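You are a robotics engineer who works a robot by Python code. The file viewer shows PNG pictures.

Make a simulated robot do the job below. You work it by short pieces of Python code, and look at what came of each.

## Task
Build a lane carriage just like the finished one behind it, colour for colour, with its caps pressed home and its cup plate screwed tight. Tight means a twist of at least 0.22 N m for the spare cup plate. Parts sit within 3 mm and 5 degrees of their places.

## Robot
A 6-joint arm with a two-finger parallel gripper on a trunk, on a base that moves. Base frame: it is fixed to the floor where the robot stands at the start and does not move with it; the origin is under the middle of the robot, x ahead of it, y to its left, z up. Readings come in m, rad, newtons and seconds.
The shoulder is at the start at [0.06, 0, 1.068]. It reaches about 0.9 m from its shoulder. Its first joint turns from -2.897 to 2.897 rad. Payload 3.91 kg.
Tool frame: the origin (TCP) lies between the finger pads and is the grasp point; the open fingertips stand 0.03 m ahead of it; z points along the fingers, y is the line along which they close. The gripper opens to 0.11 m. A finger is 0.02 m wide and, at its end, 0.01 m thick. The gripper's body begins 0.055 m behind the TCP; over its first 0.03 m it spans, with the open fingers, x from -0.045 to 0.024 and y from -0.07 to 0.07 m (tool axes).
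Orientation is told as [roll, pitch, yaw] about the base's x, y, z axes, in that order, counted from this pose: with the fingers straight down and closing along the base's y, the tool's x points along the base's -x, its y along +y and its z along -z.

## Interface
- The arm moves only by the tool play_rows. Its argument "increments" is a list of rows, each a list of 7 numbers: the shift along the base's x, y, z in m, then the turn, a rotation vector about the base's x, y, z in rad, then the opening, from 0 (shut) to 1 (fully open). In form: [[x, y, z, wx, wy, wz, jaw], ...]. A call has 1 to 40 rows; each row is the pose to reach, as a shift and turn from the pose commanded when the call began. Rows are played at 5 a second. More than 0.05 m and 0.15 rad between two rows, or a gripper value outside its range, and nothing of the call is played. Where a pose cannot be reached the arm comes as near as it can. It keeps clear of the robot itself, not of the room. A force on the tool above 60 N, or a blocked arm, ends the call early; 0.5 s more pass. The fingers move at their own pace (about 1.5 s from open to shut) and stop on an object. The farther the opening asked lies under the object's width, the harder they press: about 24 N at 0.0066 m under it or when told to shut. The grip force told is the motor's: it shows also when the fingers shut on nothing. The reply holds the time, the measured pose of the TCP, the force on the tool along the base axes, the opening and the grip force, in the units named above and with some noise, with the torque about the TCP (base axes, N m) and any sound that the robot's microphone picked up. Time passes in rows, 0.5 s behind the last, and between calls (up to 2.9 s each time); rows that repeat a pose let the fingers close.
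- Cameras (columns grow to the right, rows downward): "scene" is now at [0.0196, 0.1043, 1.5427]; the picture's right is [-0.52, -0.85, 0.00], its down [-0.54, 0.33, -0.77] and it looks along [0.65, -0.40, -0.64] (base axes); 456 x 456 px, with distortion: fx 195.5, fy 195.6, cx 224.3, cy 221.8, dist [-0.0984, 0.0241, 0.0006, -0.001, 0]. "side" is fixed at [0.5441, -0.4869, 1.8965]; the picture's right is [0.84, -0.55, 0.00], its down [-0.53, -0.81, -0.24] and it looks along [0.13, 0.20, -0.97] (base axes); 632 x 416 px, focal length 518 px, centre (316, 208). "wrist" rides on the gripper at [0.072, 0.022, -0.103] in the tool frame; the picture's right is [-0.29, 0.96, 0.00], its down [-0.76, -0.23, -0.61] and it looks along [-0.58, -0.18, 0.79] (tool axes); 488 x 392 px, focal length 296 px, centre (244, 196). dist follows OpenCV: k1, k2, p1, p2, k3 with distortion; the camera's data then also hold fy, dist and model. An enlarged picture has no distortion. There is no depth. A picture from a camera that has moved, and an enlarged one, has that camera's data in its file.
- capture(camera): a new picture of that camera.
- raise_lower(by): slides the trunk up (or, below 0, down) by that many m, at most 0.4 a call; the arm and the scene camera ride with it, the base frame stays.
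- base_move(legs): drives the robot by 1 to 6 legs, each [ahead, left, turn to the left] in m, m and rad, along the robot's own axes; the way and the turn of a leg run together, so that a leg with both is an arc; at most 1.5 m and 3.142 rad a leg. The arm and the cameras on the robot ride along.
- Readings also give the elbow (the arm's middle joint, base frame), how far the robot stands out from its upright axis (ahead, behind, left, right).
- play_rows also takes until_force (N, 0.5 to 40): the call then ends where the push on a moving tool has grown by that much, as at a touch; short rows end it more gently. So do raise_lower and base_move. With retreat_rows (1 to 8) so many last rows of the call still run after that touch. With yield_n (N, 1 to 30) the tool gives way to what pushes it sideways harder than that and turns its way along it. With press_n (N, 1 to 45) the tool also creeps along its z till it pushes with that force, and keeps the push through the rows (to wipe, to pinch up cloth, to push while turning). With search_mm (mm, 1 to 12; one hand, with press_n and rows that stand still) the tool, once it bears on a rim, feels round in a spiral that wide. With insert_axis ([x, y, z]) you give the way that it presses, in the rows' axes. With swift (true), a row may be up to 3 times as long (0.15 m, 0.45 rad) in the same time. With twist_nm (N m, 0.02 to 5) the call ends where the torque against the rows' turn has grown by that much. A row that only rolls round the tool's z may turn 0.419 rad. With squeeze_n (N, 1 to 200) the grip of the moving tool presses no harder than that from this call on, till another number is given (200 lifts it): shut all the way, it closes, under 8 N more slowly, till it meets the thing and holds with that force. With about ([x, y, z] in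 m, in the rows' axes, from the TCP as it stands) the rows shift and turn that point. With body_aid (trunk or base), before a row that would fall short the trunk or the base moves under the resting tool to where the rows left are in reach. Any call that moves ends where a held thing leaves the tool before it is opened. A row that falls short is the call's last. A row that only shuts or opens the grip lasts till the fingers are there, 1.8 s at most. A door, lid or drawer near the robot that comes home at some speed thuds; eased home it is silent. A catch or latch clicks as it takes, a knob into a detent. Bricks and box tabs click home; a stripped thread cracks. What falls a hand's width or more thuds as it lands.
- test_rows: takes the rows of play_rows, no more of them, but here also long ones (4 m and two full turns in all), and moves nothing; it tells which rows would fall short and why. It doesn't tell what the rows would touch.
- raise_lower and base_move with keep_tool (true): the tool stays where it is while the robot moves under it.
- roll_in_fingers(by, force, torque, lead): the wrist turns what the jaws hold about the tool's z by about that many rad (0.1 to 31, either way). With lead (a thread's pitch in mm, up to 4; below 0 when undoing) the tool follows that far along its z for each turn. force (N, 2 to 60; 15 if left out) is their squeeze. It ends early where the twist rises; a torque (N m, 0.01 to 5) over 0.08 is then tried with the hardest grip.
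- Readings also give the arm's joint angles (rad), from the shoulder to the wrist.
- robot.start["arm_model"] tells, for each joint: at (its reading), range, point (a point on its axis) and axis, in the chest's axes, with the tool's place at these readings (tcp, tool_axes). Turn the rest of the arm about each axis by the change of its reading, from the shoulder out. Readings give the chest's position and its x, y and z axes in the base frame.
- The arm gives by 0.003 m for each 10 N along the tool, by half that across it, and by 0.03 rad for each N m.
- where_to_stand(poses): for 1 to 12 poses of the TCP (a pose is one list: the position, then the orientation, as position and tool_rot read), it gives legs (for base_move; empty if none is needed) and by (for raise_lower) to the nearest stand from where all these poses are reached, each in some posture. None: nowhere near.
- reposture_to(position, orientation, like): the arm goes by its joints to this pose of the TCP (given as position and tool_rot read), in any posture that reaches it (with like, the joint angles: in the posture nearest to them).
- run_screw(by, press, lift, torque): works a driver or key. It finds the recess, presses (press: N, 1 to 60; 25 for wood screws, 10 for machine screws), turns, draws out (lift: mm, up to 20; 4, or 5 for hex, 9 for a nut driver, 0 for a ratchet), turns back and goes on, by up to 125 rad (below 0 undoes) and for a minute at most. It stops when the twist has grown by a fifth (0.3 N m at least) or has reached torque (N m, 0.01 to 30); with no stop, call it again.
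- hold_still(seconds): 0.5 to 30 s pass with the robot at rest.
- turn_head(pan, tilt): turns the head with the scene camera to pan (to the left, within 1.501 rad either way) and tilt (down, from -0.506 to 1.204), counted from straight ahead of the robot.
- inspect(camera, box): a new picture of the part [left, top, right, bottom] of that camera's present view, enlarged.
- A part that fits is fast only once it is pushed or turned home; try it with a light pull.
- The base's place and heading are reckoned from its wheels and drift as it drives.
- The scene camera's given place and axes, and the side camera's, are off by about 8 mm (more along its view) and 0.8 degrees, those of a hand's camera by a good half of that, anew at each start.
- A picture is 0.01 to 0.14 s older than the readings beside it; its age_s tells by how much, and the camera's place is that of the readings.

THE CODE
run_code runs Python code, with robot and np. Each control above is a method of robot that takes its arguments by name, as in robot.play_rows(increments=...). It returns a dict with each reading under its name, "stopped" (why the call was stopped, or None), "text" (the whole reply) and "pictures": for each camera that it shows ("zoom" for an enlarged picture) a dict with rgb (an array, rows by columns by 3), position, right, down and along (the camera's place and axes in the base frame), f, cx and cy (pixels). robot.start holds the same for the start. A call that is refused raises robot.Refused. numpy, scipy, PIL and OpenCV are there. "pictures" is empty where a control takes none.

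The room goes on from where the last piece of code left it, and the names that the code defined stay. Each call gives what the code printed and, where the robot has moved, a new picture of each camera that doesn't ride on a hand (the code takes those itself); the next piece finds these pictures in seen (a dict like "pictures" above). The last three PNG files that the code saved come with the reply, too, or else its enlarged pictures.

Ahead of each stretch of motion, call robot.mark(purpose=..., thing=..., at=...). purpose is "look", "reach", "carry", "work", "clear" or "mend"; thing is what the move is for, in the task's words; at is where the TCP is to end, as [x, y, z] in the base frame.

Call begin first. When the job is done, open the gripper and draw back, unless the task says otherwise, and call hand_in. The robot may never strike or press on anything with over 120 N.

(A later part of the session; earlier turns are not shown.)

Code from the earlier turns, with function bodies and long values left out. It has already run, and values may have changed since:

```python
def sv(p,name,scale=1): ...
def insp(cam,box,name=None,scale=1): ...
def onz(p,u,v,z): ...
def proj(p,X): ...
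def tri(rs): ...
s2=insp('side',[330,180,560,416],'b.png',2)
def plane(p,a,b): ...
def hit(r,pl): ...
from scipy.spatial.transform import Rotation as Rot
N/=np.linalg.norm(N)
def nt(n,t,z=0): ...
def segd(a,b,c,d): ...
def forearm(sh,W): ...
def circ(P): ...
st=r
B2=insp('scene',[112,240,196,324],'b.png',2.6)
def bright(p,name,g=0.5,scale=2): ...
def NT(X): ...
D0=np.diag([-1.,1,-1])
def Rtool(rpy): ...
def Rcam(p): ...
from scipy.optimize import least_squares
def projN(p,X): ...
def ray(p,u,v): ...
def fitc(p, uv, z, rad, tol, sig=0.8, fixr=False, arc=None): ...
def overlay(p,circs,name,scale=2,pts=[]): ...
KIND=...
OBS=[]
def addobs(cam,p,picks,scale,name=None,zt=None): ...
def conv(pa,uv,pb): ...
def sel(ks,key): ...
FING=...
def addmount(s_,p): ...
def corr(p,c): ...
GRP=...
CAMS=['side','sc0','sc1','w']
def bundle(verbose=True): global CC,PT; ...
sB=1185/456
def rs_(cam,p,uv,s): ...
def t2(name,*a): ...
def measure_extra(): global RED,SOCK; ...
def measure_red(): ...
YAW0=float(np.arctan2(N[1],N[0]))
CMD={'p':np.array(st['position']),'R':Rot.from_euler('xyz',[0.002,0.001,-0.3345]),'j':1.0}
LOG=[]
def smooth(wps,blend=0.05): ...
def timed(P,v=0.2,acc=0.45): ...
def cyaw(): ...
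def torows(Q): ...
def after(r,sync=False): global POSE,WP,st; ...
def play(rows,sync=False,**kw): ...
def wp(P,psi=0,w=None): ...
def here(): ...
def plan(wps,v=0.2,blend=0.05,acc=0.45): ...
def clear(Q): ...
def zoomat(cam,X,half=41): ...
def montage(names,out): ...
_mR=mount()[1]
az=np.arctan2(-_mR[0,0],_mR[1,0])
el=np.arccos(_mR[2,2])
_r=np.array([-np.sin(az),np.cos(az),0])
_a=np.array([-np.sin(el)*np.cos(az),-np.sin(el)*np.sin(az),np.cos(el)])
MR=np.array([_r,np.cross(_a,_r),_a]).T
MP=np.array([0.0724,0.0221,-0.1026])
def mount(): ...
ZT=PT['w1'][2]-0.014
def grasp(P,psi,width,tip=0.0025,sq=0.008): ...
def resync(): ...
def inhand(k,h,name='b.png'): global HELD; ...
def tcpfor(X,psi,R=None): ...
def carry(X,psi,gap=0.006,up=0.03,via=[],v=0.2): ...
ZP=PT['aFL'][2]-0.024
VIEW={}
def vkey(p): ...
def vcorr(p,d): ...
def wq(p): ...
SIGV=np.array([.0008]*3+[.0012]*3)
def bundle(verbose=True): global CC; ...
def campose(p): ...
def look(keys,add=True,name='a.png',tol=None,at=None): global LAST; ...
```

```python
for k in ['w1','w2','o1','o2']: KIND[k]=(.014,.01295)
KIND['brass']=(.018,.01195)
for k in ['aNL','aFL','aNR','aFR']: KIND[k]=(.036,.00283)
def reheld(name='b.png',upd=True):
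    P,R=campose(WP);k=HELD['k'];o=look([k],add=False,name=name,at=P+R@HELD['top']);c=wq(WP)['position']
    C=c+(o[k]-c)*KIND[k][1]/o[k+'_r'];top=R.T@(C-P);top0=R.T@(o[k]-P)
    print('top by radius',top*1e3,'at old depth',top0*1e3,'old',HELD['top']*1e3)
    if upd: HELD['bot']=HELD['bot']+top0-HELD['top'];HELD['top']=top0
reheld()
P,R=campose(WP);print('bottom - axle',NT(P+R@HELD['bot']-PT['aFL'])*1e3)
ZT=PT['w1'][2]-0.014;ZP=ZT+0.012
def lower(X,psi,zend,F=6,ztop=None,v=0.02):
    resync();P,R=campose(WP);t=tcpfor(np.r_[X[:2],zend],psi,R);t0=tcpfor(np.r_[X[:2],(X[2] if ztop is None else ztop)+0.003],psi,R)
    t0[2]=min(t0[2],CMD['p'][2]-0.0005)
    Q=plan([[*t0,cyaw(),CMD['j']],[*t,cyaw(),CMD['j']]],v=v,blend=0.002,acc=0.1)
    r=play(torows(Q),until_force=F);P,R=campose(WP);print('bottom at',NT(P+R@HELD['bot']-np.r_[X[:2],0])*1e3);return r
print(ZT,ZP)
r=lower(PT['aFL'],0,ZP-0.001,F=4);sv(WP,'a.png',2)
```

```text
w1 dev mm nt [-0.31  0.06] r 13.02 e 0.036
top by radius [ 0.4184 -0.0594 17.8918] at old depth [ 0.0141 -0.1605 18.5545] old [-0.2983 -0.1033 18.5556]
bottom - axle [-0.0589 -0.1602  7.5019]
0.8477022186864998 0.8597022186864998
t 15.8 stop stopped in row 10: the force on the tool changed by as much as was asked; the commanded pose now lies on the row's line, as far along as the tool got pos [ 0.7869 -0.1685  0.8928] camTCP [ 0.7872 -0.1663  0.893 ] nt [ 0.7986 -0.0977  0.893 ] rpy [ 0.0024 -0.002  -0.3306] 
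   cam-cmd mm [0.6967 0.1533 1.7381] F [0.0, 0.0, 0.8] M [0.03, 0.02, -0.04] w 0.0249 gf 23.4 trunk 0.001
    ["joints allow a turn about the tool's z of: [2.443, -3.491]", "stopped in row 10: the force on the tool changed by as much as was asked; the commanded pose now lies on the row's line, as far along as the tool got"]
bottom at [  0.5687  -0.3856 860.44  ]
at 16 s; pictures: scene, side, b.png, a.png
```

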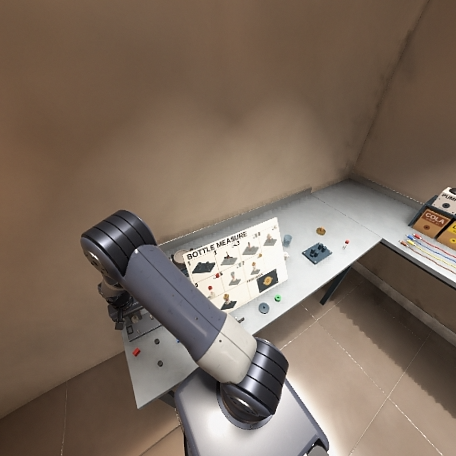

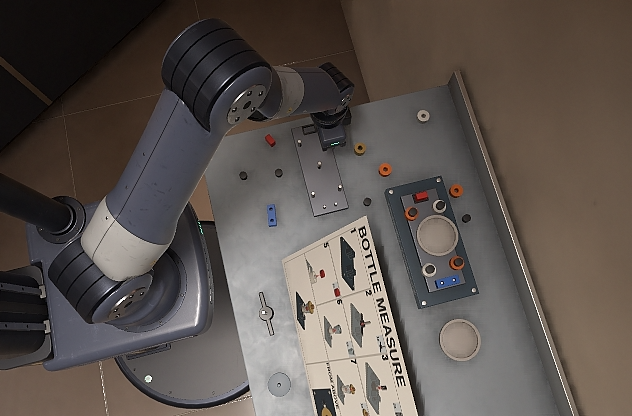

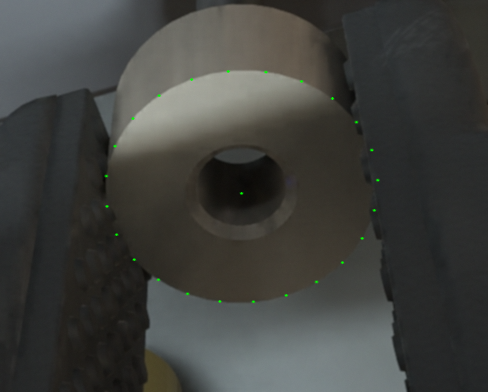

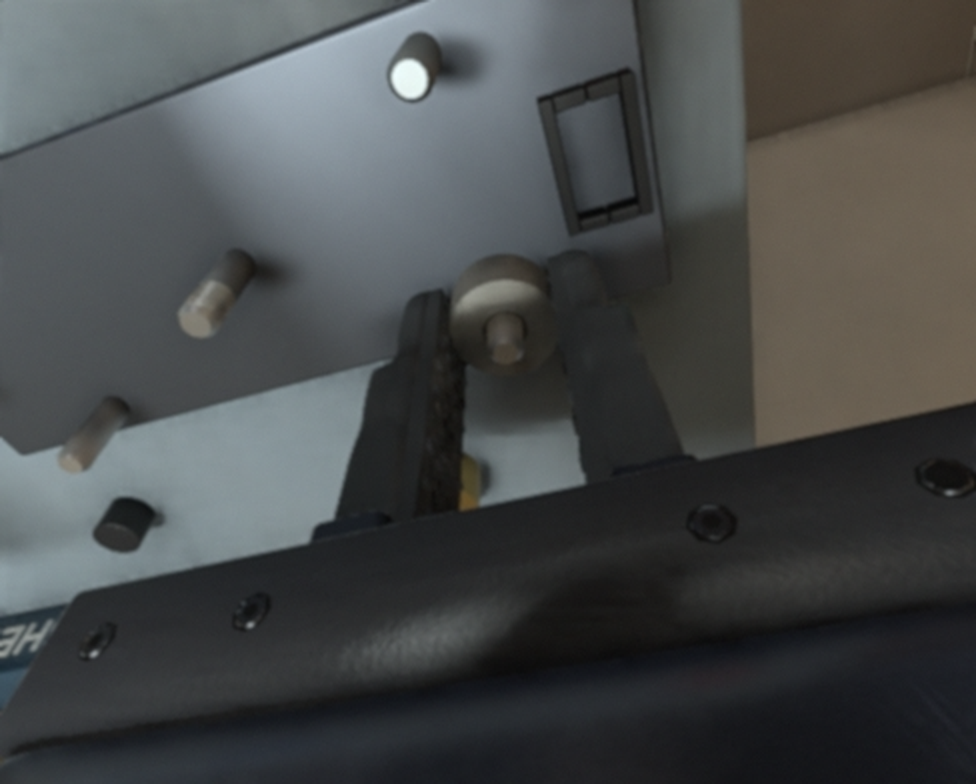

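```python
CMD['R']=Rot.from_euler('xyz',[0,0,YAW0])
def after(r,sync=False):
    global st,WP
    st=r;WP=robot.capture(camera='wrist')['pictures']['wrist'];addmount(r,WP)
    P,R=campose(WP);e=Rot.from_matrix(R@D0).as_euler('xyz')
    print('t',r['time_s'],'stop',r['stopped'] and r['stopped'][:70],'pos',np.array(r['position']),'camTCP',P,'rpy',e,'\n   cam-cmd mm',(P-CMD['p'])*1e3,'F',r['wrist_force'],'M',r['moment'],'w',r['width'],'gf',r['gripper_force'],'trunk',r['trunk travel left (down, up)'][1])
    extra=[l for l in r['text'].split('\n') if l.split(':')[0] not in robot.start and not l.startswith('joints allow')]
    if extra: print('   ',extra)
    LOG.append((r,P,R,CMD['p'].copy()))
    if r['stopped']: CMD['p']=P.copy()
    if sync: CMD['p']=P.copy();CMD['R']=Rot.from_matrix(R@D0)
    return r
def timed(P,v=0.2,acc=0.45,dec=None):
    dec=dec or min(acc,0.2)
    ds=np.maximum(np.linalg.norm(np.diff(P[:,:3],axis=0),axis=1),np.abs(np.diff(P[:,3]))*v/0.7)+1e-9
    s=np.r_[0,np.cumsum(ds)];L=s[-1];vp=min(v,np.sqrt(2*L*acc*dec/(acc+dec)));ta=vp/acc;td=vp/dec;Tt=L/vp+ta/2+td/2
    n=max(2,int(np.ceil(Tt/0.2)));t=np.arange(1,n+1)/n*Tt
    ss=np.where(t<ta,.5*acc*t*t,np.where(t>Tt-td,L-.5*dec*(Tt-t)**2,vp*(t-ta/2)))
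    return np.stack([np.interp(ss,s,P[:,k]) for k in range(P.shape[1])],1)
def locate(keys,name='a.png'):
    look(keys,add=True,name=name);ob=list(LAST)
    def res(d):
        q=corr(vcorr(WP,d),CC['w']);R=Rcam(q);out=list(d/SIGV)
        for _,p,k,u in ob:
            c=(PT[k]-q['position'])@R;out+=list((c[:2]-(u-[p['cx'],p['cy']])*c[2]/p['f'])/0.0001)
        return np.array(out)
    s=least_squares(res,np.zeros(6),x_scale=.001);VIEW[vkey(WP)]=s.x;print('view',s.x*1e3,'res',np.round(s.fun[6:],1),'TCP',campose(WP)[0])
def release(w,up=0.035,thing=''):
    resync();robot.mark(purpose='clear',thing=thing,at=(CMD['p']+[0,0,up]).tolist())
    h=np.array(here());h[4]=w/0.11;e=h.copy();e[2]+=up
    Q=np.vstack([h,timed(smooth([h,e]),0.15,0.4,0.6)]);return play(torows(Q))
def reach(X,psi,wopen,thing,width=None,tip=0.0025,zc=None,via=[],hover=0,blend=0.035):
    resync();t=np.r_[X[:2],ZT+0.03+tip];robot.mark(purpose='reach',thing=thing,at=t.tolist())
    zc=zc or max(CMD['p'][2]+0.005,t[2]+0.045)
    Q=plan(via+[wp(np.r_[t[:2],zc],psi,wopen),wp(t+[0,0,hover],psi,wopen)],blend=blend);o=clear(Q)
    assert o[:,1].min()>0.06 and o[:,2].min()>0.06 and o[:,3].min()>0.012
    if width and not hover: Q=np.vstack([Q,Q[-1],Q[-1]]);Q[-1,4]=max(0,width-0.008)/0.11
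    return play(torows(Q))
locate(['aFL','aNL','stud','aFR','capC'])
SOCKZ=zoomat('w',nt(0.7696,-0.126,ZP+0.005),75);bright(SOCKZ,'c.png',0.6,2)
release(0.042,thing='white roller')
r=reach(PT['o1'],0,0.042,'orange roller',0.026,tip=0.003);sv(WP,'b.png',2)
```

```text
aFL dev mm nt [ 0.56 -0.32] r 2.83 e 0.022
aNL dev mm nt [ 0.19 -0.35] r 2.85 e 0.001
stud dev mm nt [ 0.32 -0.05] r 3.01 e 0.020
aFR dev mm nt [0.5  0.25] r 2.84 e 0.022
capC dev mm nt [0.53 0.24] r 7.94 e 0.037
view [-0.2545 -0.3367 -0.5676 -0.2906  0.11    0.1951] res [-0.1 -0.5  0.   0.3  0.   0.3 -0.2 -0.4  0.1  0.3] TCP [ 0.7869 -0.1667  0.8924]
t 17.4 stop None pos [ 0.7869 -0.1681  0.9275] camTCP [ 0.7862 -0.1674  0.9272] rpy [ 0.0005 -0.0016 -0.3302] 
   cam-cmd mm [-0.7347 -0.6932 -0.2298] F [0.2, 0.8, -0.6] M [0.02, 0.0, 0.02] w 0.0415 gf 0.1 trunk 0.001
rows 9 max reach 0.523 forearm axis 0.130 hand axis 0.172 body 0.114
t 21.5 stop None pos [ 0.8558 -0.2936  0.8818] camTCP [ 0.8557 -0.2929  0.8811] rpy [ 0.0012  0.0018 -0.3295] 
   cam-cmd mm [1.6094 0.0147 0.4428] F [0.3, 0.1, -0.2] M [0.0, 0.01, -0.02] w 0.0251 gf 23.9 trunk 0.001
    ['mean force: [0.02, -0.13, -0.04]']
at 22 s; pictures: scene, side, a.png, c.png, b.png
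```

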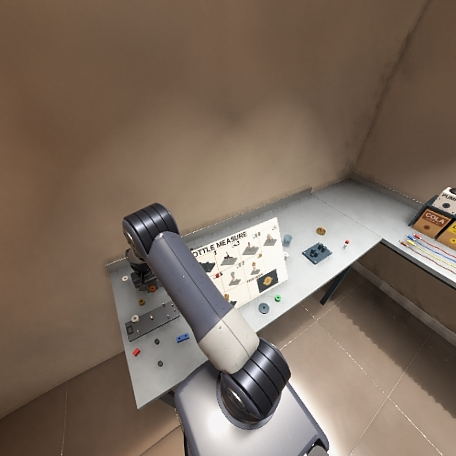

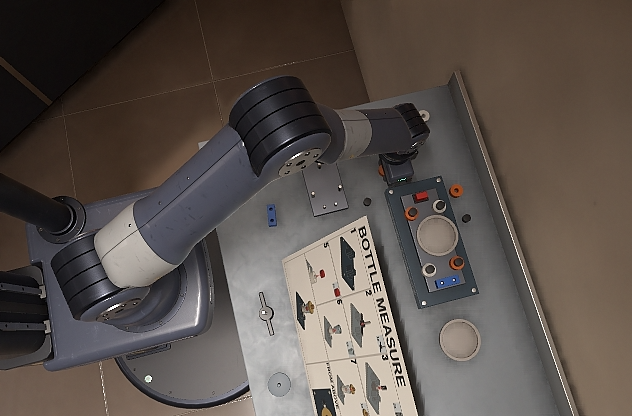

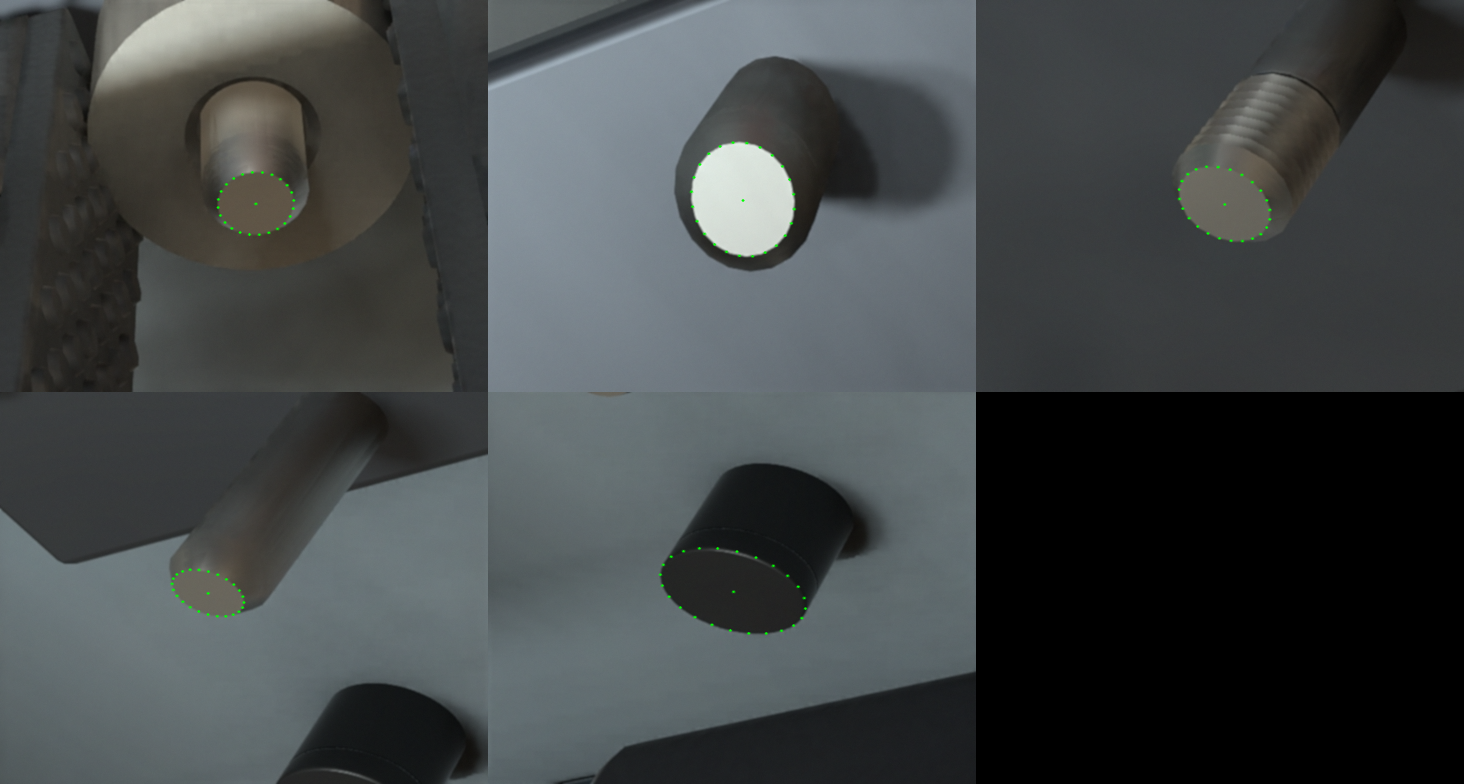

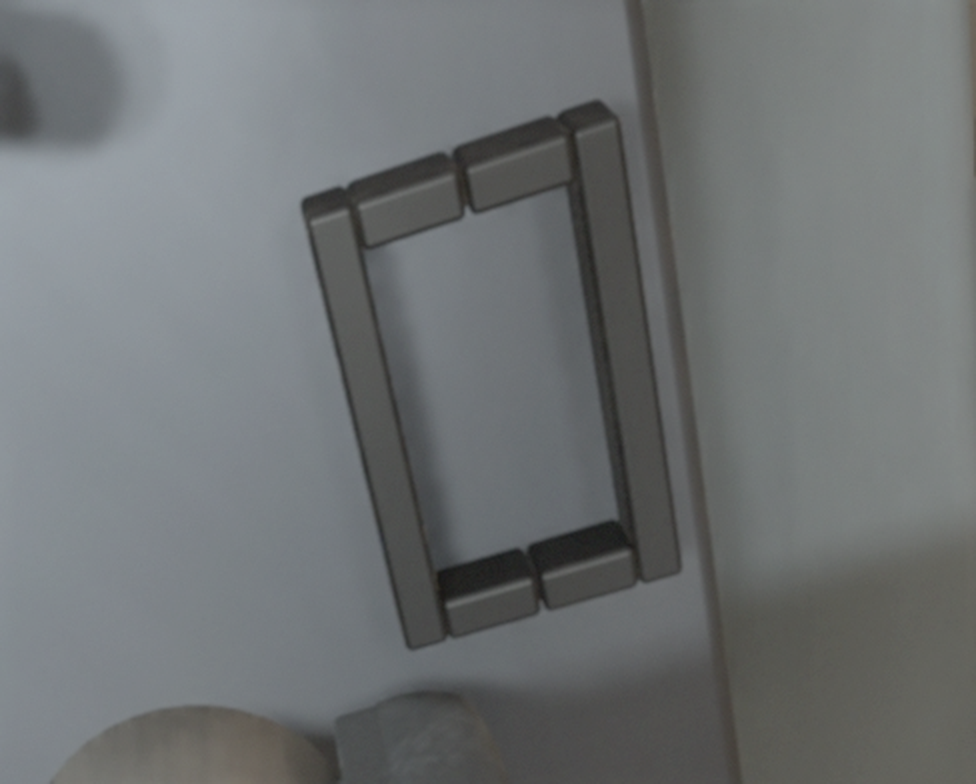

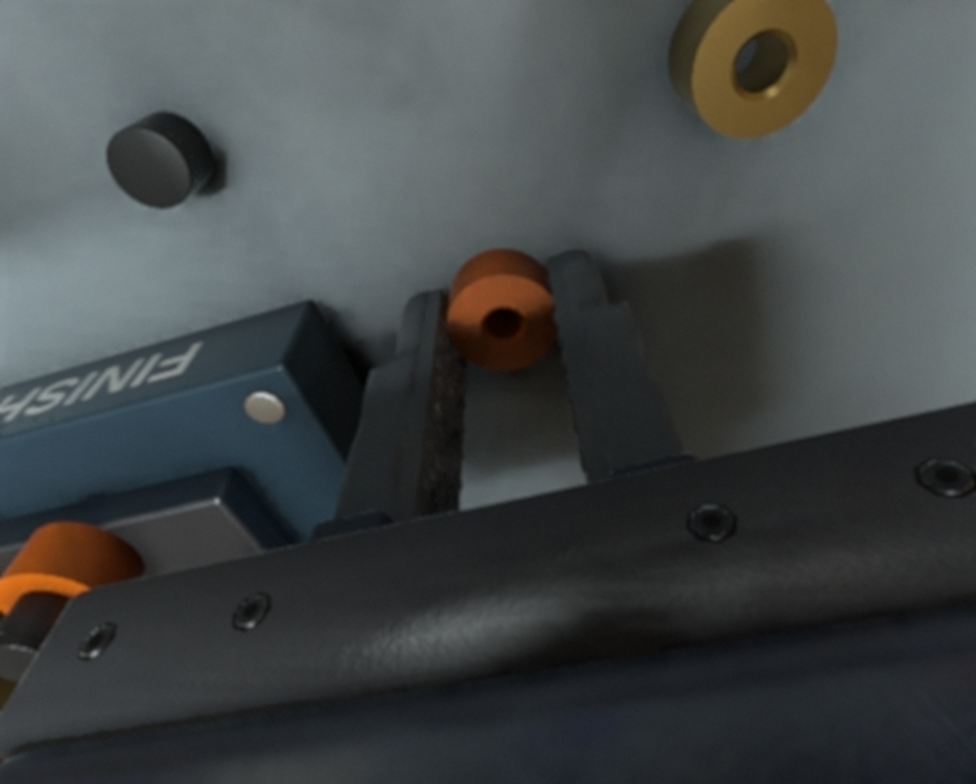

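```python
locate(['capC','brass']);inhand('o1',0.014)
robot.mark(purpose='carry',thing='orange roller',at=tcpfor(np.r_[PT['aNL'][:2],ZP],0).tolist())
r=carry(PT['aNL'],0,up=0.025)
locate(['capB','stud','aFR','aFL']);reheld();sv(WP,'c.png',2)
P,R=campose(WP);print('bottom - axle',NT(P+R@HELD['bot']-PT['aNL'])*1e3)
```

```text
capC dev mm nt [ 0.86 -0.25] r 7.85 e 0.039
brass dev mm nt [ 0.74 -0.6 ] r 12.02 e 0.004
view [-0.7998 -0.215  -0.3212  0.1034  0.1946 -0.81  ] res [-0.1 -0.5 -0.   0.4] TCP [ 0.8549 -0.2931  0.8808]
o1 dev mm nt [-0.42  0.17] r 13.00 e 0.038
in hand top [ 0.0012 -0.0002  0.0191] bot [ 0.0011 -0.0002  0.0331]
rows 11 max reach 0.524 forearm axis 0.132 hand axis 0.172 body 0.102
t 24.2 stop None pos [ 0.7355 -0.1498  0.9225] camTCP [ 0.7351 -0.1492  0.9219] rpy [-0.001   0.0009 -0.3297] 
   cam-cmd mm [ 1.0384 -0.9558 -0.8729] F [-0.4, -0.2, 0.1] M [-0.03, -0.02, 0.0] w 0.0251 gf 23.5 trunk 0.001
capB dev mm nt [1.32 0.58] r 7.79 e 0.039
stud dev mm nt [0.9  0.25] r 3.00 e 0.020
aFR dev mm nt [0.94 0.03] r 2.82 e 0.025
aFL dev mm nt [0.72 0.46] r 2.79 e 0.018
view [-0.9654  1.037   0.5739  0.3352 -0.1769 -1.2462] res [ 0.6 -0.6 -0.2  0.4 -0.2 -0.  -0.2  0.2] TCP [ 0.7341 -0.1482  0.9224]
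o1 dev mm nt [-0.02  0.01] r 12.97 e 0.004
top by radius [ 1.2912 -0.1915 18.9394] at old depth [ 1.1909 -0.2171 19.1074] old [ 1.1741 -0.2077 19.1073]
bottom - axle [-0.0242 -0.0204  5.6981]
at 24 s; pictures: scene, side, a.png, b.png, c.png
```

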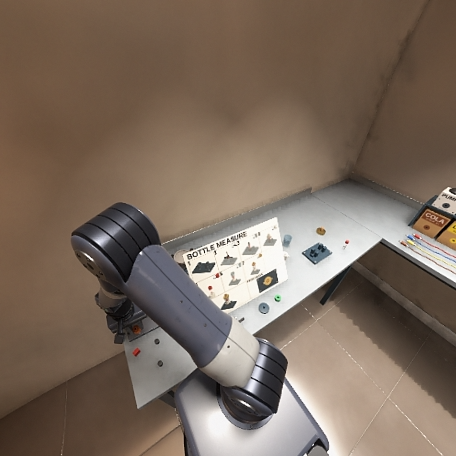

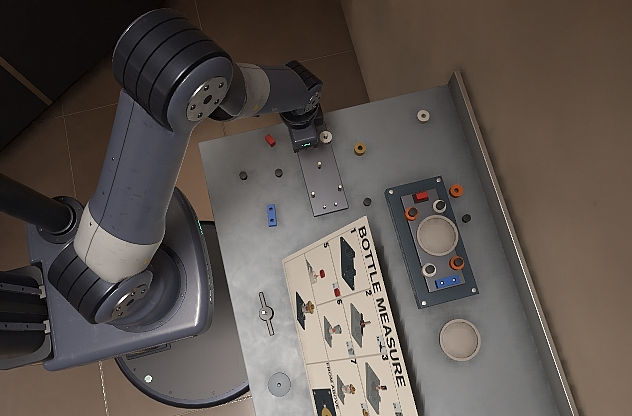

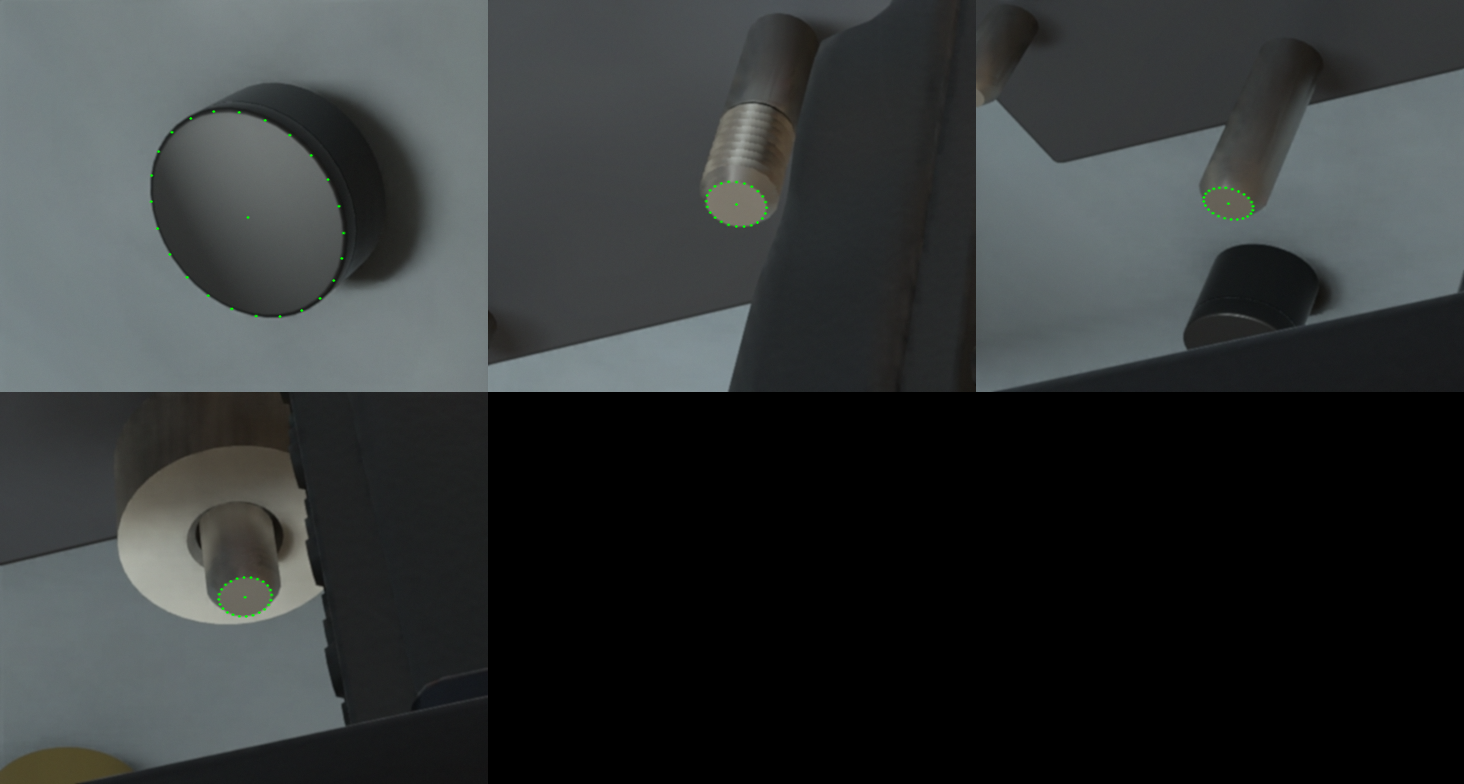

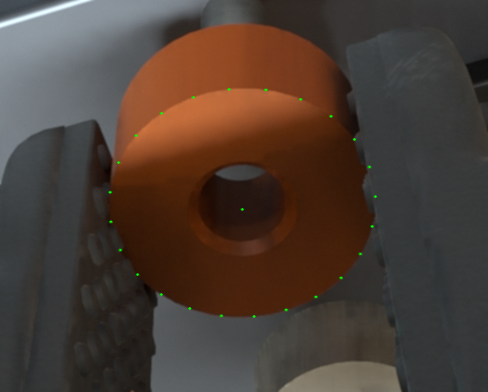

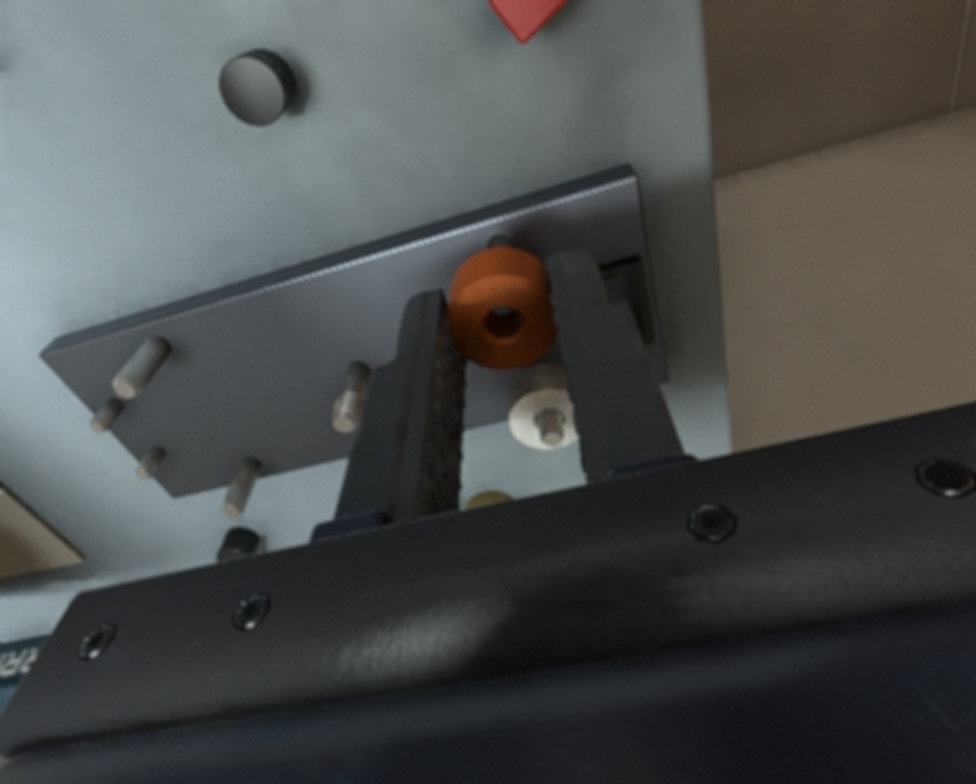

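```python
def botz():
    P,R=campose(WP);return (P+R@HELD['bot'])[2]
r=lower(PT['aNL'],0,ZP-0.001,F=4);sv(WP,'a.png',1.5)
assert botz()<ZP+0.0028
release(0.042,thing='orange roller')
r=reach(PT['w2'],0,0.042,'white roller',0.026,tip=0.003,zc=0.945,via=[wp(CMD['p']+N*.03+[0,0,.015])]);sv(WP,'b.png',2)
print(r['joint angles'])
```

```text
t 26.2 stop None pos [ 0.7345 -0.1489  0.8934] camTCP [ 0.7337 -0.1473  0.8936] rpy [-0.0001  0.0012 -0.3299] 
   cam-cmd mm [-0.4253  0.9171  1.8038] F [-1.0, -0.3, 3.7] M [-0.06, 0.01, -0.02] w 0.0251 gf 23.8 trunk 0.001
bottom at [ -0.712   -0.7461 860.5064]
t 27.9 stop None pos [ 0.7343 -0.1478  0.9267] camTCP [ 0.7337 -0.1479  0.9273] rpy [-0.0008  0.0014 -0.3307] 
   cam-cmd mm [ 0.0258 -0.6134 -1.2952] F [0.1, -0.3, 1.1] M [-0.03, 0.0, 0.01] w 0.0422 gf 0.1 trunk 0.001
rows 12 max reach 0.660 forearm axis 0.159 hand axis 0.232 body 0.160
t 31.8 stop None pos [ 0.9939 -0.2416  0.8806] camTCP [ 0.9935 -0.2391  0.8796] rpy [ 0.0002  0.0012 -0.3278] 
   cam-cmd mm [ 0.7717  0.447  -1.0969] F [-0.6, -0.8, 1.0] M [0.01, -0.01, 0.01] w 0.0252 gf 23.5 trunk 0.001
    ['mean force: [-0.08, -0.16, 0.55]']
[-0.351, 1.428, 0.0, 0.494, 0.0, 1.218, 0.346]
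at 32 s; pictures: scene, side, a.png, b.png
```

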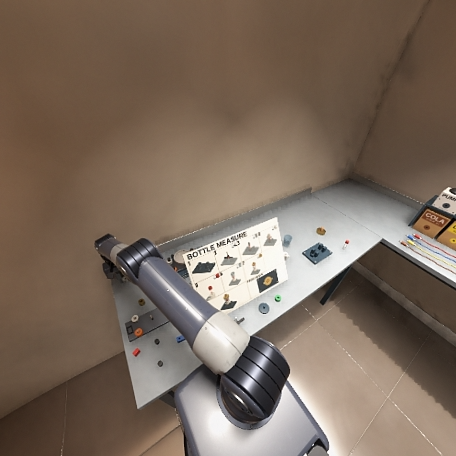

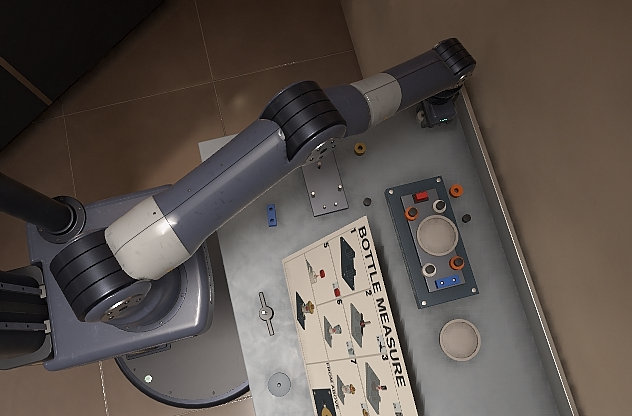

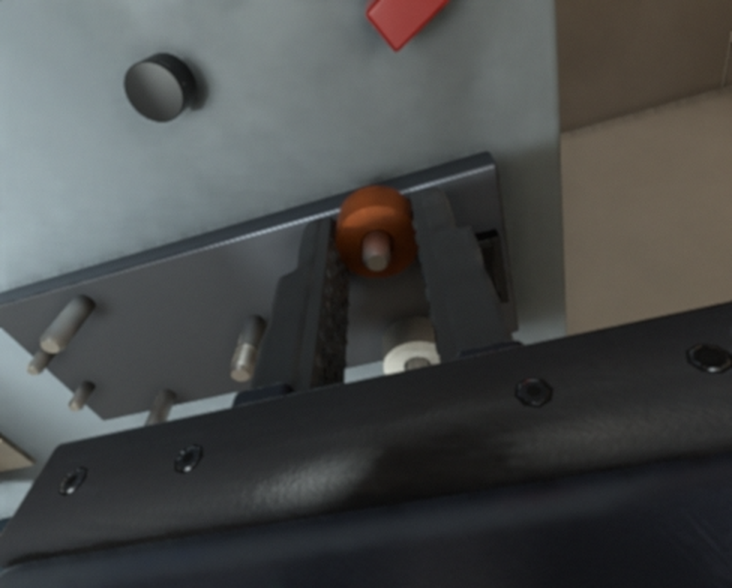

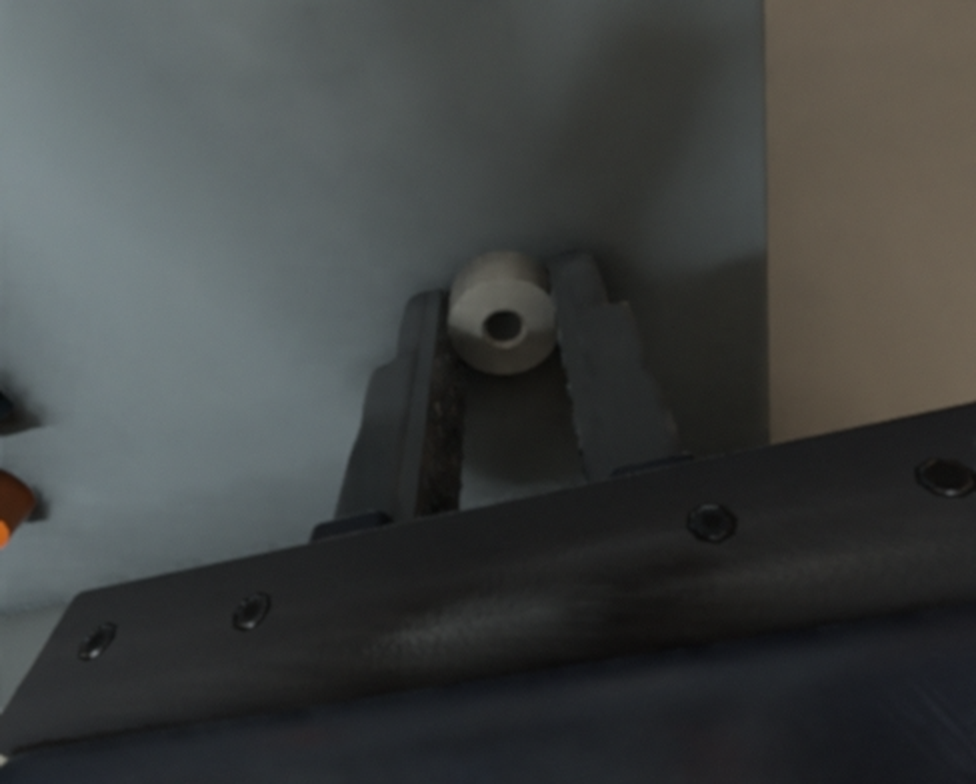

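```python
for k in ['w1','w2','o1','o2']: KIND[k]=(.014,.01299)
def inhand2(k,h,name='b.png'):
    global HELD
    P,R=campose(WP);o=look([k],add=False,name=name);c=wq(WP)['position'];C=c+(o[k]-c)*KIND[k][1]/o[k+'_r']
    print('depth corr mm',(C-o[k])*1e3);C=0.7*C+0.3*o[k]
    HELD={'k':k,'top':R.T@(C-P),'bot':R.T@(C-[0,0,h]-P),'h':h};print('in hand top',HELD['top'],'bot',HELD['bot'])
def off(k):
    P,R=campose(WP);print('bottom - target',NT(P+R@HELD['bot']-PT[k])*1e3)
inhand2('w2',0.014)
robot.mark(purpose='carry',thing='white roller',at=tcpfor(np.r_[PT['aNR'][:2],ZP],0).tolist())
r=carry(PT['aNR'],0,up=0.025)
locate(['stud','aFR','aFL','aNL']);reheld();sv(WP,'c.png',2);off('aNR')
```

```text
w2 dev mm nt [-0.44 -0.56] r 12.93 e 0.034
depth corr mm [ 0.2687 -0.1744 -0.5149]
in hand top [ 0.0008 -0.0002  0.0183] bot [ 0.0008 -0.0002  0.0323]
rows 14 max reach 0.660 forearm axis 0.127 hand axis 0.116 body 0.044
t 34.9 stop None pos [ 0.695  -0.2595  0.9225] camTCP [ 0.694  -0.2585  0.9212] rpy [ 0.0015  0.0012 -0.3294] 
   cam-cmd mm [-1.7896 -0.8753 -0.7053] F [-1.0, 0.8, 0.2] M [-0.01, 0.0, 0.0] w 0.0252 gf 24.0 trunk 0.001
stud dev mm nt [-0.9   0.74] r 2.96 e 0.021
aFR dev mm nt [-1.09  0.11] r 2.79 e 0.022
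aFL dev mm nt [-1.12  1.21] r 2.79 e 0.028
aNL dev mm nt [ 1.91 -0.43] r 2.85 e 0.110
view [-0.0015  0.3165  1.2228  0.0606 -0.264  -0.1125] res [ 0.5  0.1 -0.5  0.1  0.  -0.1] TCP [ 0.694  -0.2582  0.9224]
w2 dev mm nt [-0.05 -0.02] r 12.95 e 0.039
top by radius [ 0.6403 -0.2037 18.5933] at old depth [ 0.839  -0.1534 18.2645] old [ 0.7887 -0.1701 18.2644]
bottom - target [-1.5736  1.0338  6.5316]
at 35 s; pictures: scene, side, a.png, b.png, c.png
```

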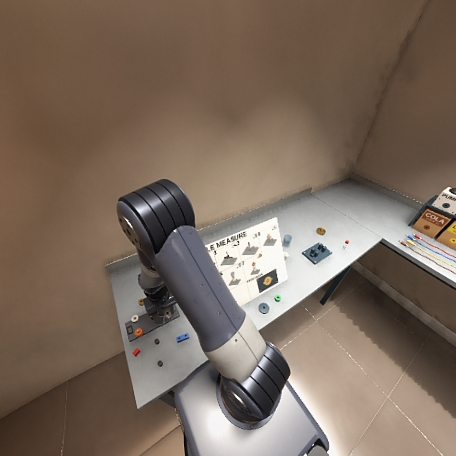

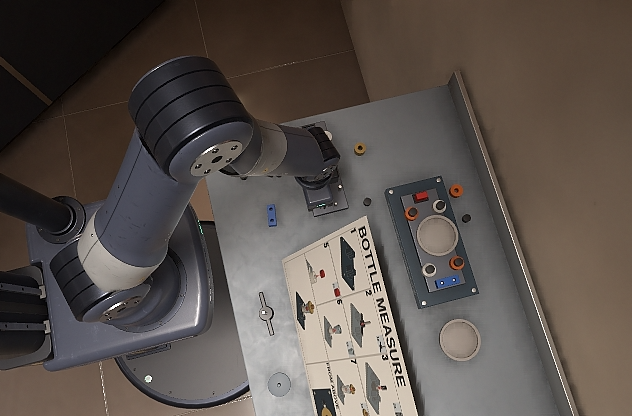

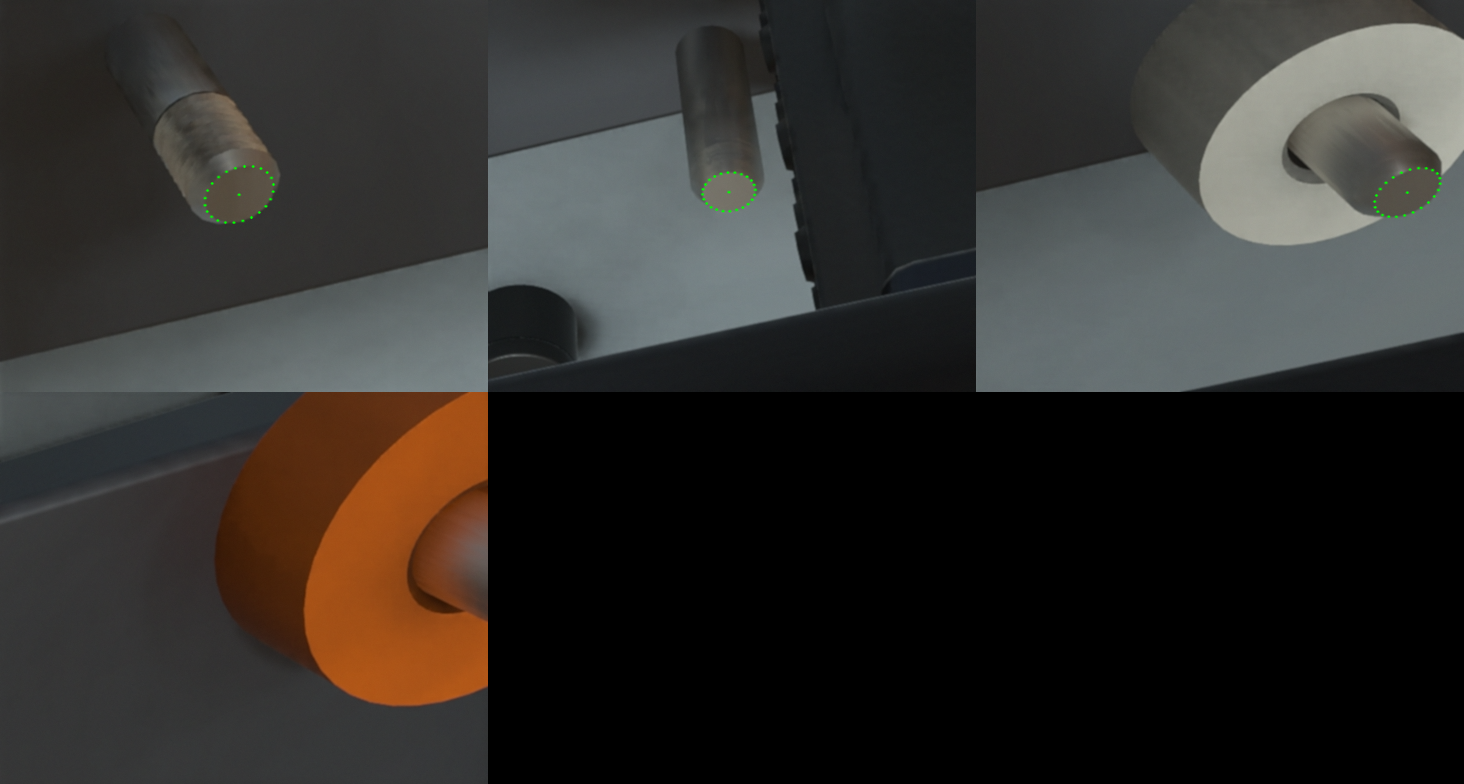

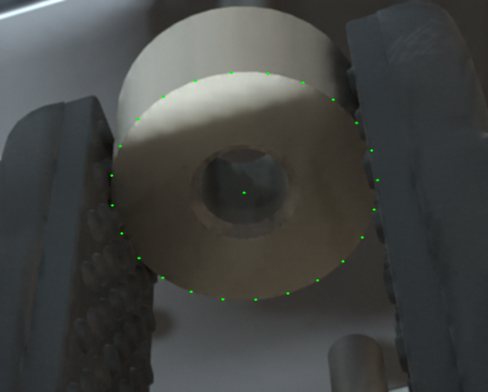

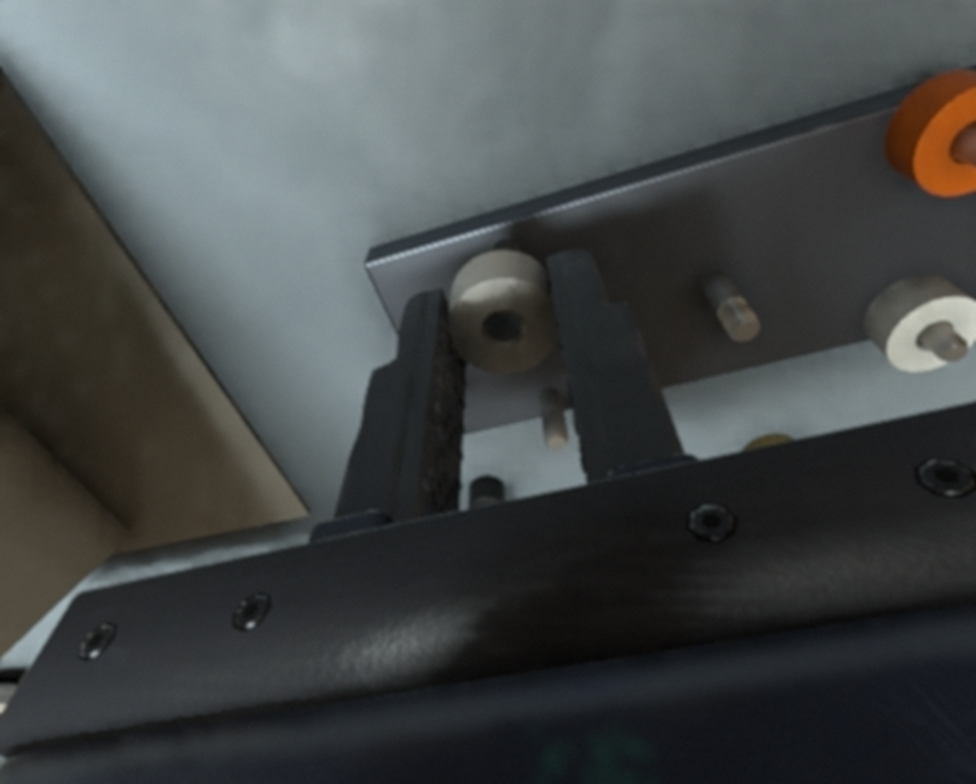

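```python
r=lower(PT['aNR'],0,ZP-0.001,F=4);sv(WP,'a.png',1.5)
q=corr(B2,CC['sc1']);qs=corr(s2,CC['side'])
pl=plane(qs,(799/2,0),(1082/2,831/2))
print('rail top',[NT(hit(ray(q,u/sB,v/sB),pl)) for u,v in [(0,337),(893,0)]])
print('rail foot',[NT(onz(q,u/sB,v/sB,ZT)) for u,v in [(0,467),(1185,5)]])
zt_=hit(ray(q,0,337/sB),pl)[2]
print('rail back',[NT(onz(q,u/sB,v/sB,zt_)) for u,v in [(0,313),(840,0)]],[NT(onz(qs,u/2,v/2,zt_)) for u,v in [(817,0),(1101,831)]])
```

```text
t 37.6 stop stopped in row 9: the force on the tool changed by as much as was aske pos [ 0.6962 -0.259   0.8928] camTCP [ 0.6965 -0.2577  0.8926] rpy [-0.0009  0.0009 -0.3295] 
   cam-cmd mm [0.7014 0.0618 1.5918] F [-3.0, -0.3, 2.4] M [-0.07, 0.05, -0.02] w 0.0252 gf 23.4 trunk 0.002
    ["stopped in row 9: the force on the tool changed by as much as was asked; the commanded pose now lies on the row's line, as far along as the tool got"]
bottom at [  0.647   -0.2037 860.2943]
rail top [array([ 1.0975, -0.1335,  0.9058]), array([1.093 , 0.1837, 0.907 ])]
rail foot [array([ 1.0963, -0.1538,  0.8477]), array([1.0878, 0.3007, 0.8477])]
rail back [array([ 1.1087, -0.1322,  0.9058]), array([1.105 , 0.1663, 0.9058])] [array([1.1047, 0.0908, 0.9058]), array([1.0984, 0.5482, 0.9058])]
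at 38 s; pictures: scene, side, a.png
```

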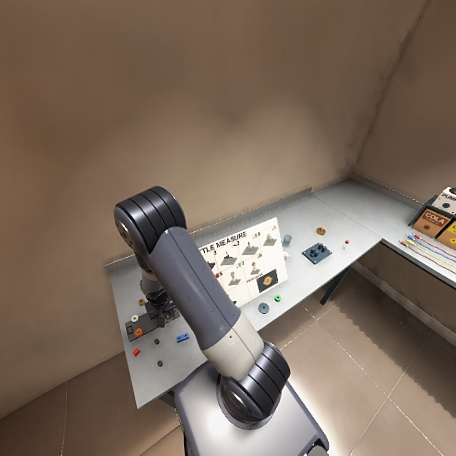

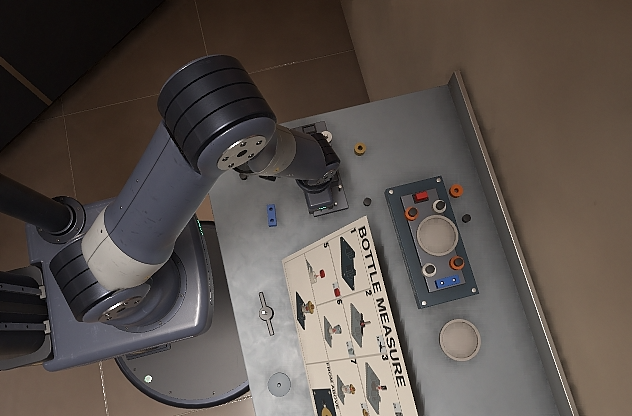

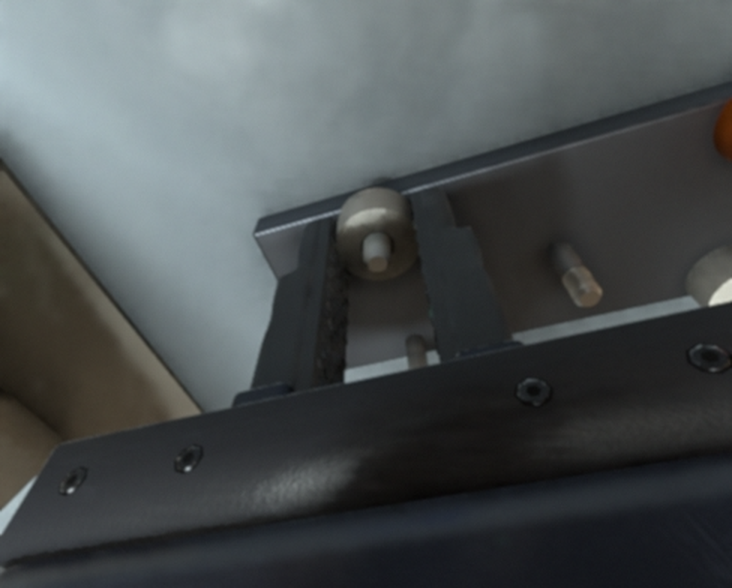

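```python
release(0.038,thing='white roller')
r=reach(PT['o2'],0,0.040,'orange roller',0.026,tip=0.003,zc=0.965,via=[wp(nt(0.79,0.012,0.958)),wp(nt(0.96,0.02,0.97),0,0.04)],blend=0.04);sv(WP,'b.png',2)
print(r['joint angles'])
```

```text
t 39.2 stop None pos [ 0.6968 -0.2591  0.9265] camTCP [ 0.6957 -0.257   0.927 ] rpy [ 0.0006  0.001  -0.3295] 
   cam-cmd mm [-0.8618  0.6525 -0.5431] F [0.0, -0.7, 0.1] M [0.0, -0.03, 0.02] w 0.0378 gf 0.1 trunk 0.002
rows 14 max reach 0.641 forearm axis 0.085 hand axis 0.117 body 0.045
t 43.3 stop None pos [ 0.9548 -0.4155  0.8811] camTCP [ 0.9528 -0.4139  0.8809] rpy [ 0.0009  0.0037 -0.329 ] 
   cam-cmd mm [ 1.258  -1.2495  0.2132] F [-1.3, 0.2, -0.5] M [-0.02, -0.03, -0.05] w 0.0248 gf 23.4 trunk 0.002
    ['mean force: [0.08, -0.01, 0.06]']
[-0.077, 1.358, 0.0, 0.642, 0.002, 1.141, 0.072]
at 43 s; pictures: scene, side, b.png
```

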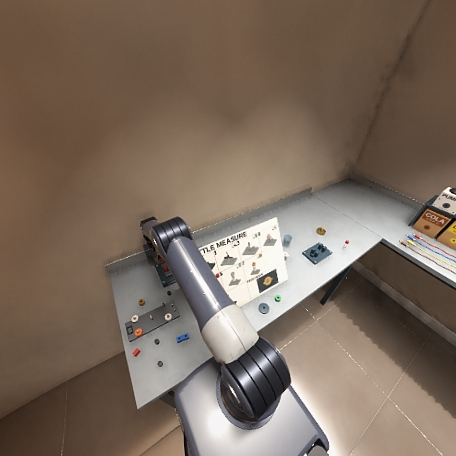

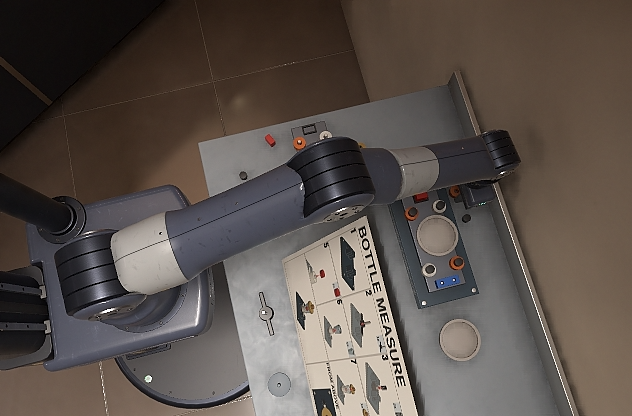

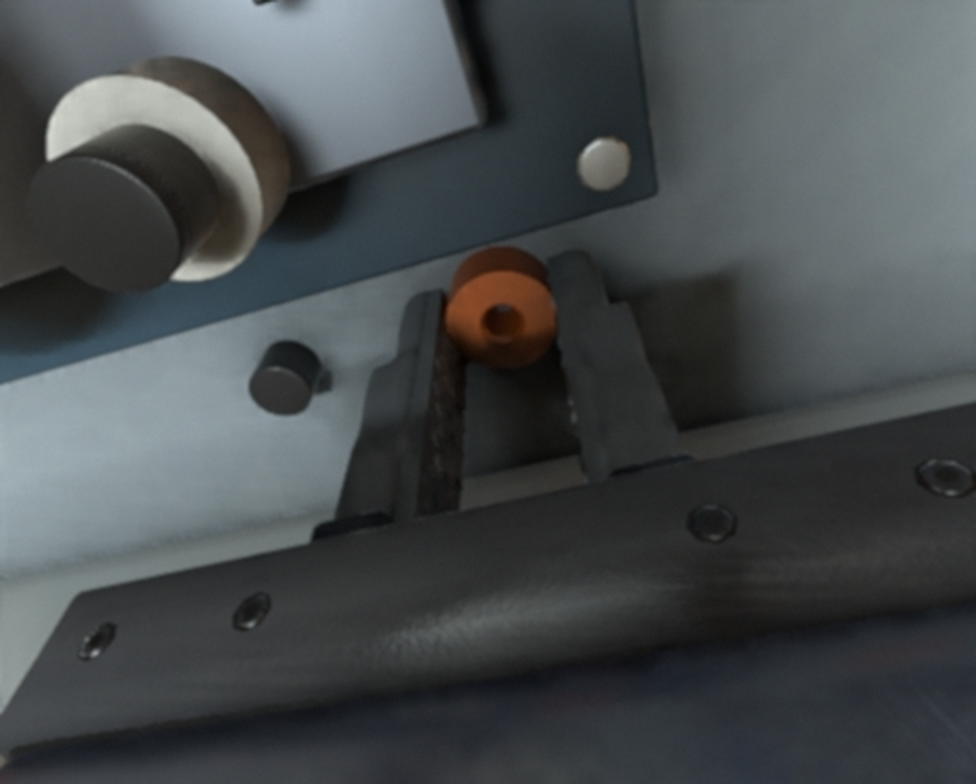

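```python
FINCAP=insp('wrist',[0,15,170,155]);FINCAPv=WP
inhand2('o2',0.014)
def carry(X,psi,gap=0.006,up=0.025,via=[],v=0.2,z0=None,blend=0.03):
    resync();t=tcpfor(X+np.array([0,0,gap]),psi);zc=t[2]+up
    Q=plan([[*CMD['p'][:2],z0 or zc,cyaw(),CMD['j']]]+via+[wp(np.r_[t[:2],zc],psi),wp(t,psi)],blend=blend,v=v,acc=0.35);o=clear(Q)
    assert o[:,1].min()>0.06 and o[:,2].min()>0.06 and o[:,3].min()>0.012
    return play(torows(Q))
robot.mark(purpose='carry',thing='orange roller',at=tcpfor(np.r_[PT['aFR'][:2],ZP],0).tolist())
r=carry(PT['aFR'],0,z0=0.97,via=[wp(nt(0.96,0.025,0.968))])
locate(['stud','aNR','pN','pF','brass']);reheld();sv(WP,'c.png',2);off('aFR')
```

```text
o2 dev mm nt [-0.27  0.98] r 13.05 e 0.007
depth corr mm [-0.2615  0.1716  0.5165]
in hand top [ 0.002  -0.0002  0.0189] bot [ 0.002  -0.0002  0.0329]
rows 13 max reach 0.641 forearm axis 0.089 hand axis 0.116 body 0.044
t 46.2 stop None pos [ 0.7514 -0.2779  0.922 ] camTCP [ 0.7507 -0.2758  0.9226] rpy [ 0.0012  0.0025 -0.3298] 
   cam-cmd mm [0.0974 0.8331 0.1081] F [-1.1, 0.1, -0.7] M [-0.01, -0.03, 0.01] w 0.0248 gf 23.8 trunk 0.002
stud dev mm nt [ 0.21 -0.22] r 3.02 e 0.019
aNR dev mm nt [0.04 0.12] r 2.85 e 0.001
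pN dev mm nt [0.18 0.23] r 2.07 e 0.001
pF dev mm nt [0.29 0.23] r 2.06 e 0.001
brass dev mm nt [ 0.61 -0.34] r 12.04 e 0.003
view [ 0.0326  0.0067 -0.7238  0.0216  0.1409 -0.4565] res [ 0.  -0.1  0.3  0.3 -0.1 -0.2 -0.  -0.1 -0.2  0.1] TCP [ 0.7507 -0.2759  0.9219]
o2 dev mm nt [-0.07 -0.01] r 12.95 e 0.020
top by radius [ 1.8513 -0.2127 19.2491] at old depth [ 2.0817 -0.1534 18.8592] old [ 2.012  -0.1621 18.859 ]
bottom - target [-0.3315 -0.8506  5.3799]
at 46 s; pictures: scene, side, a.png, b.png, c.png
```

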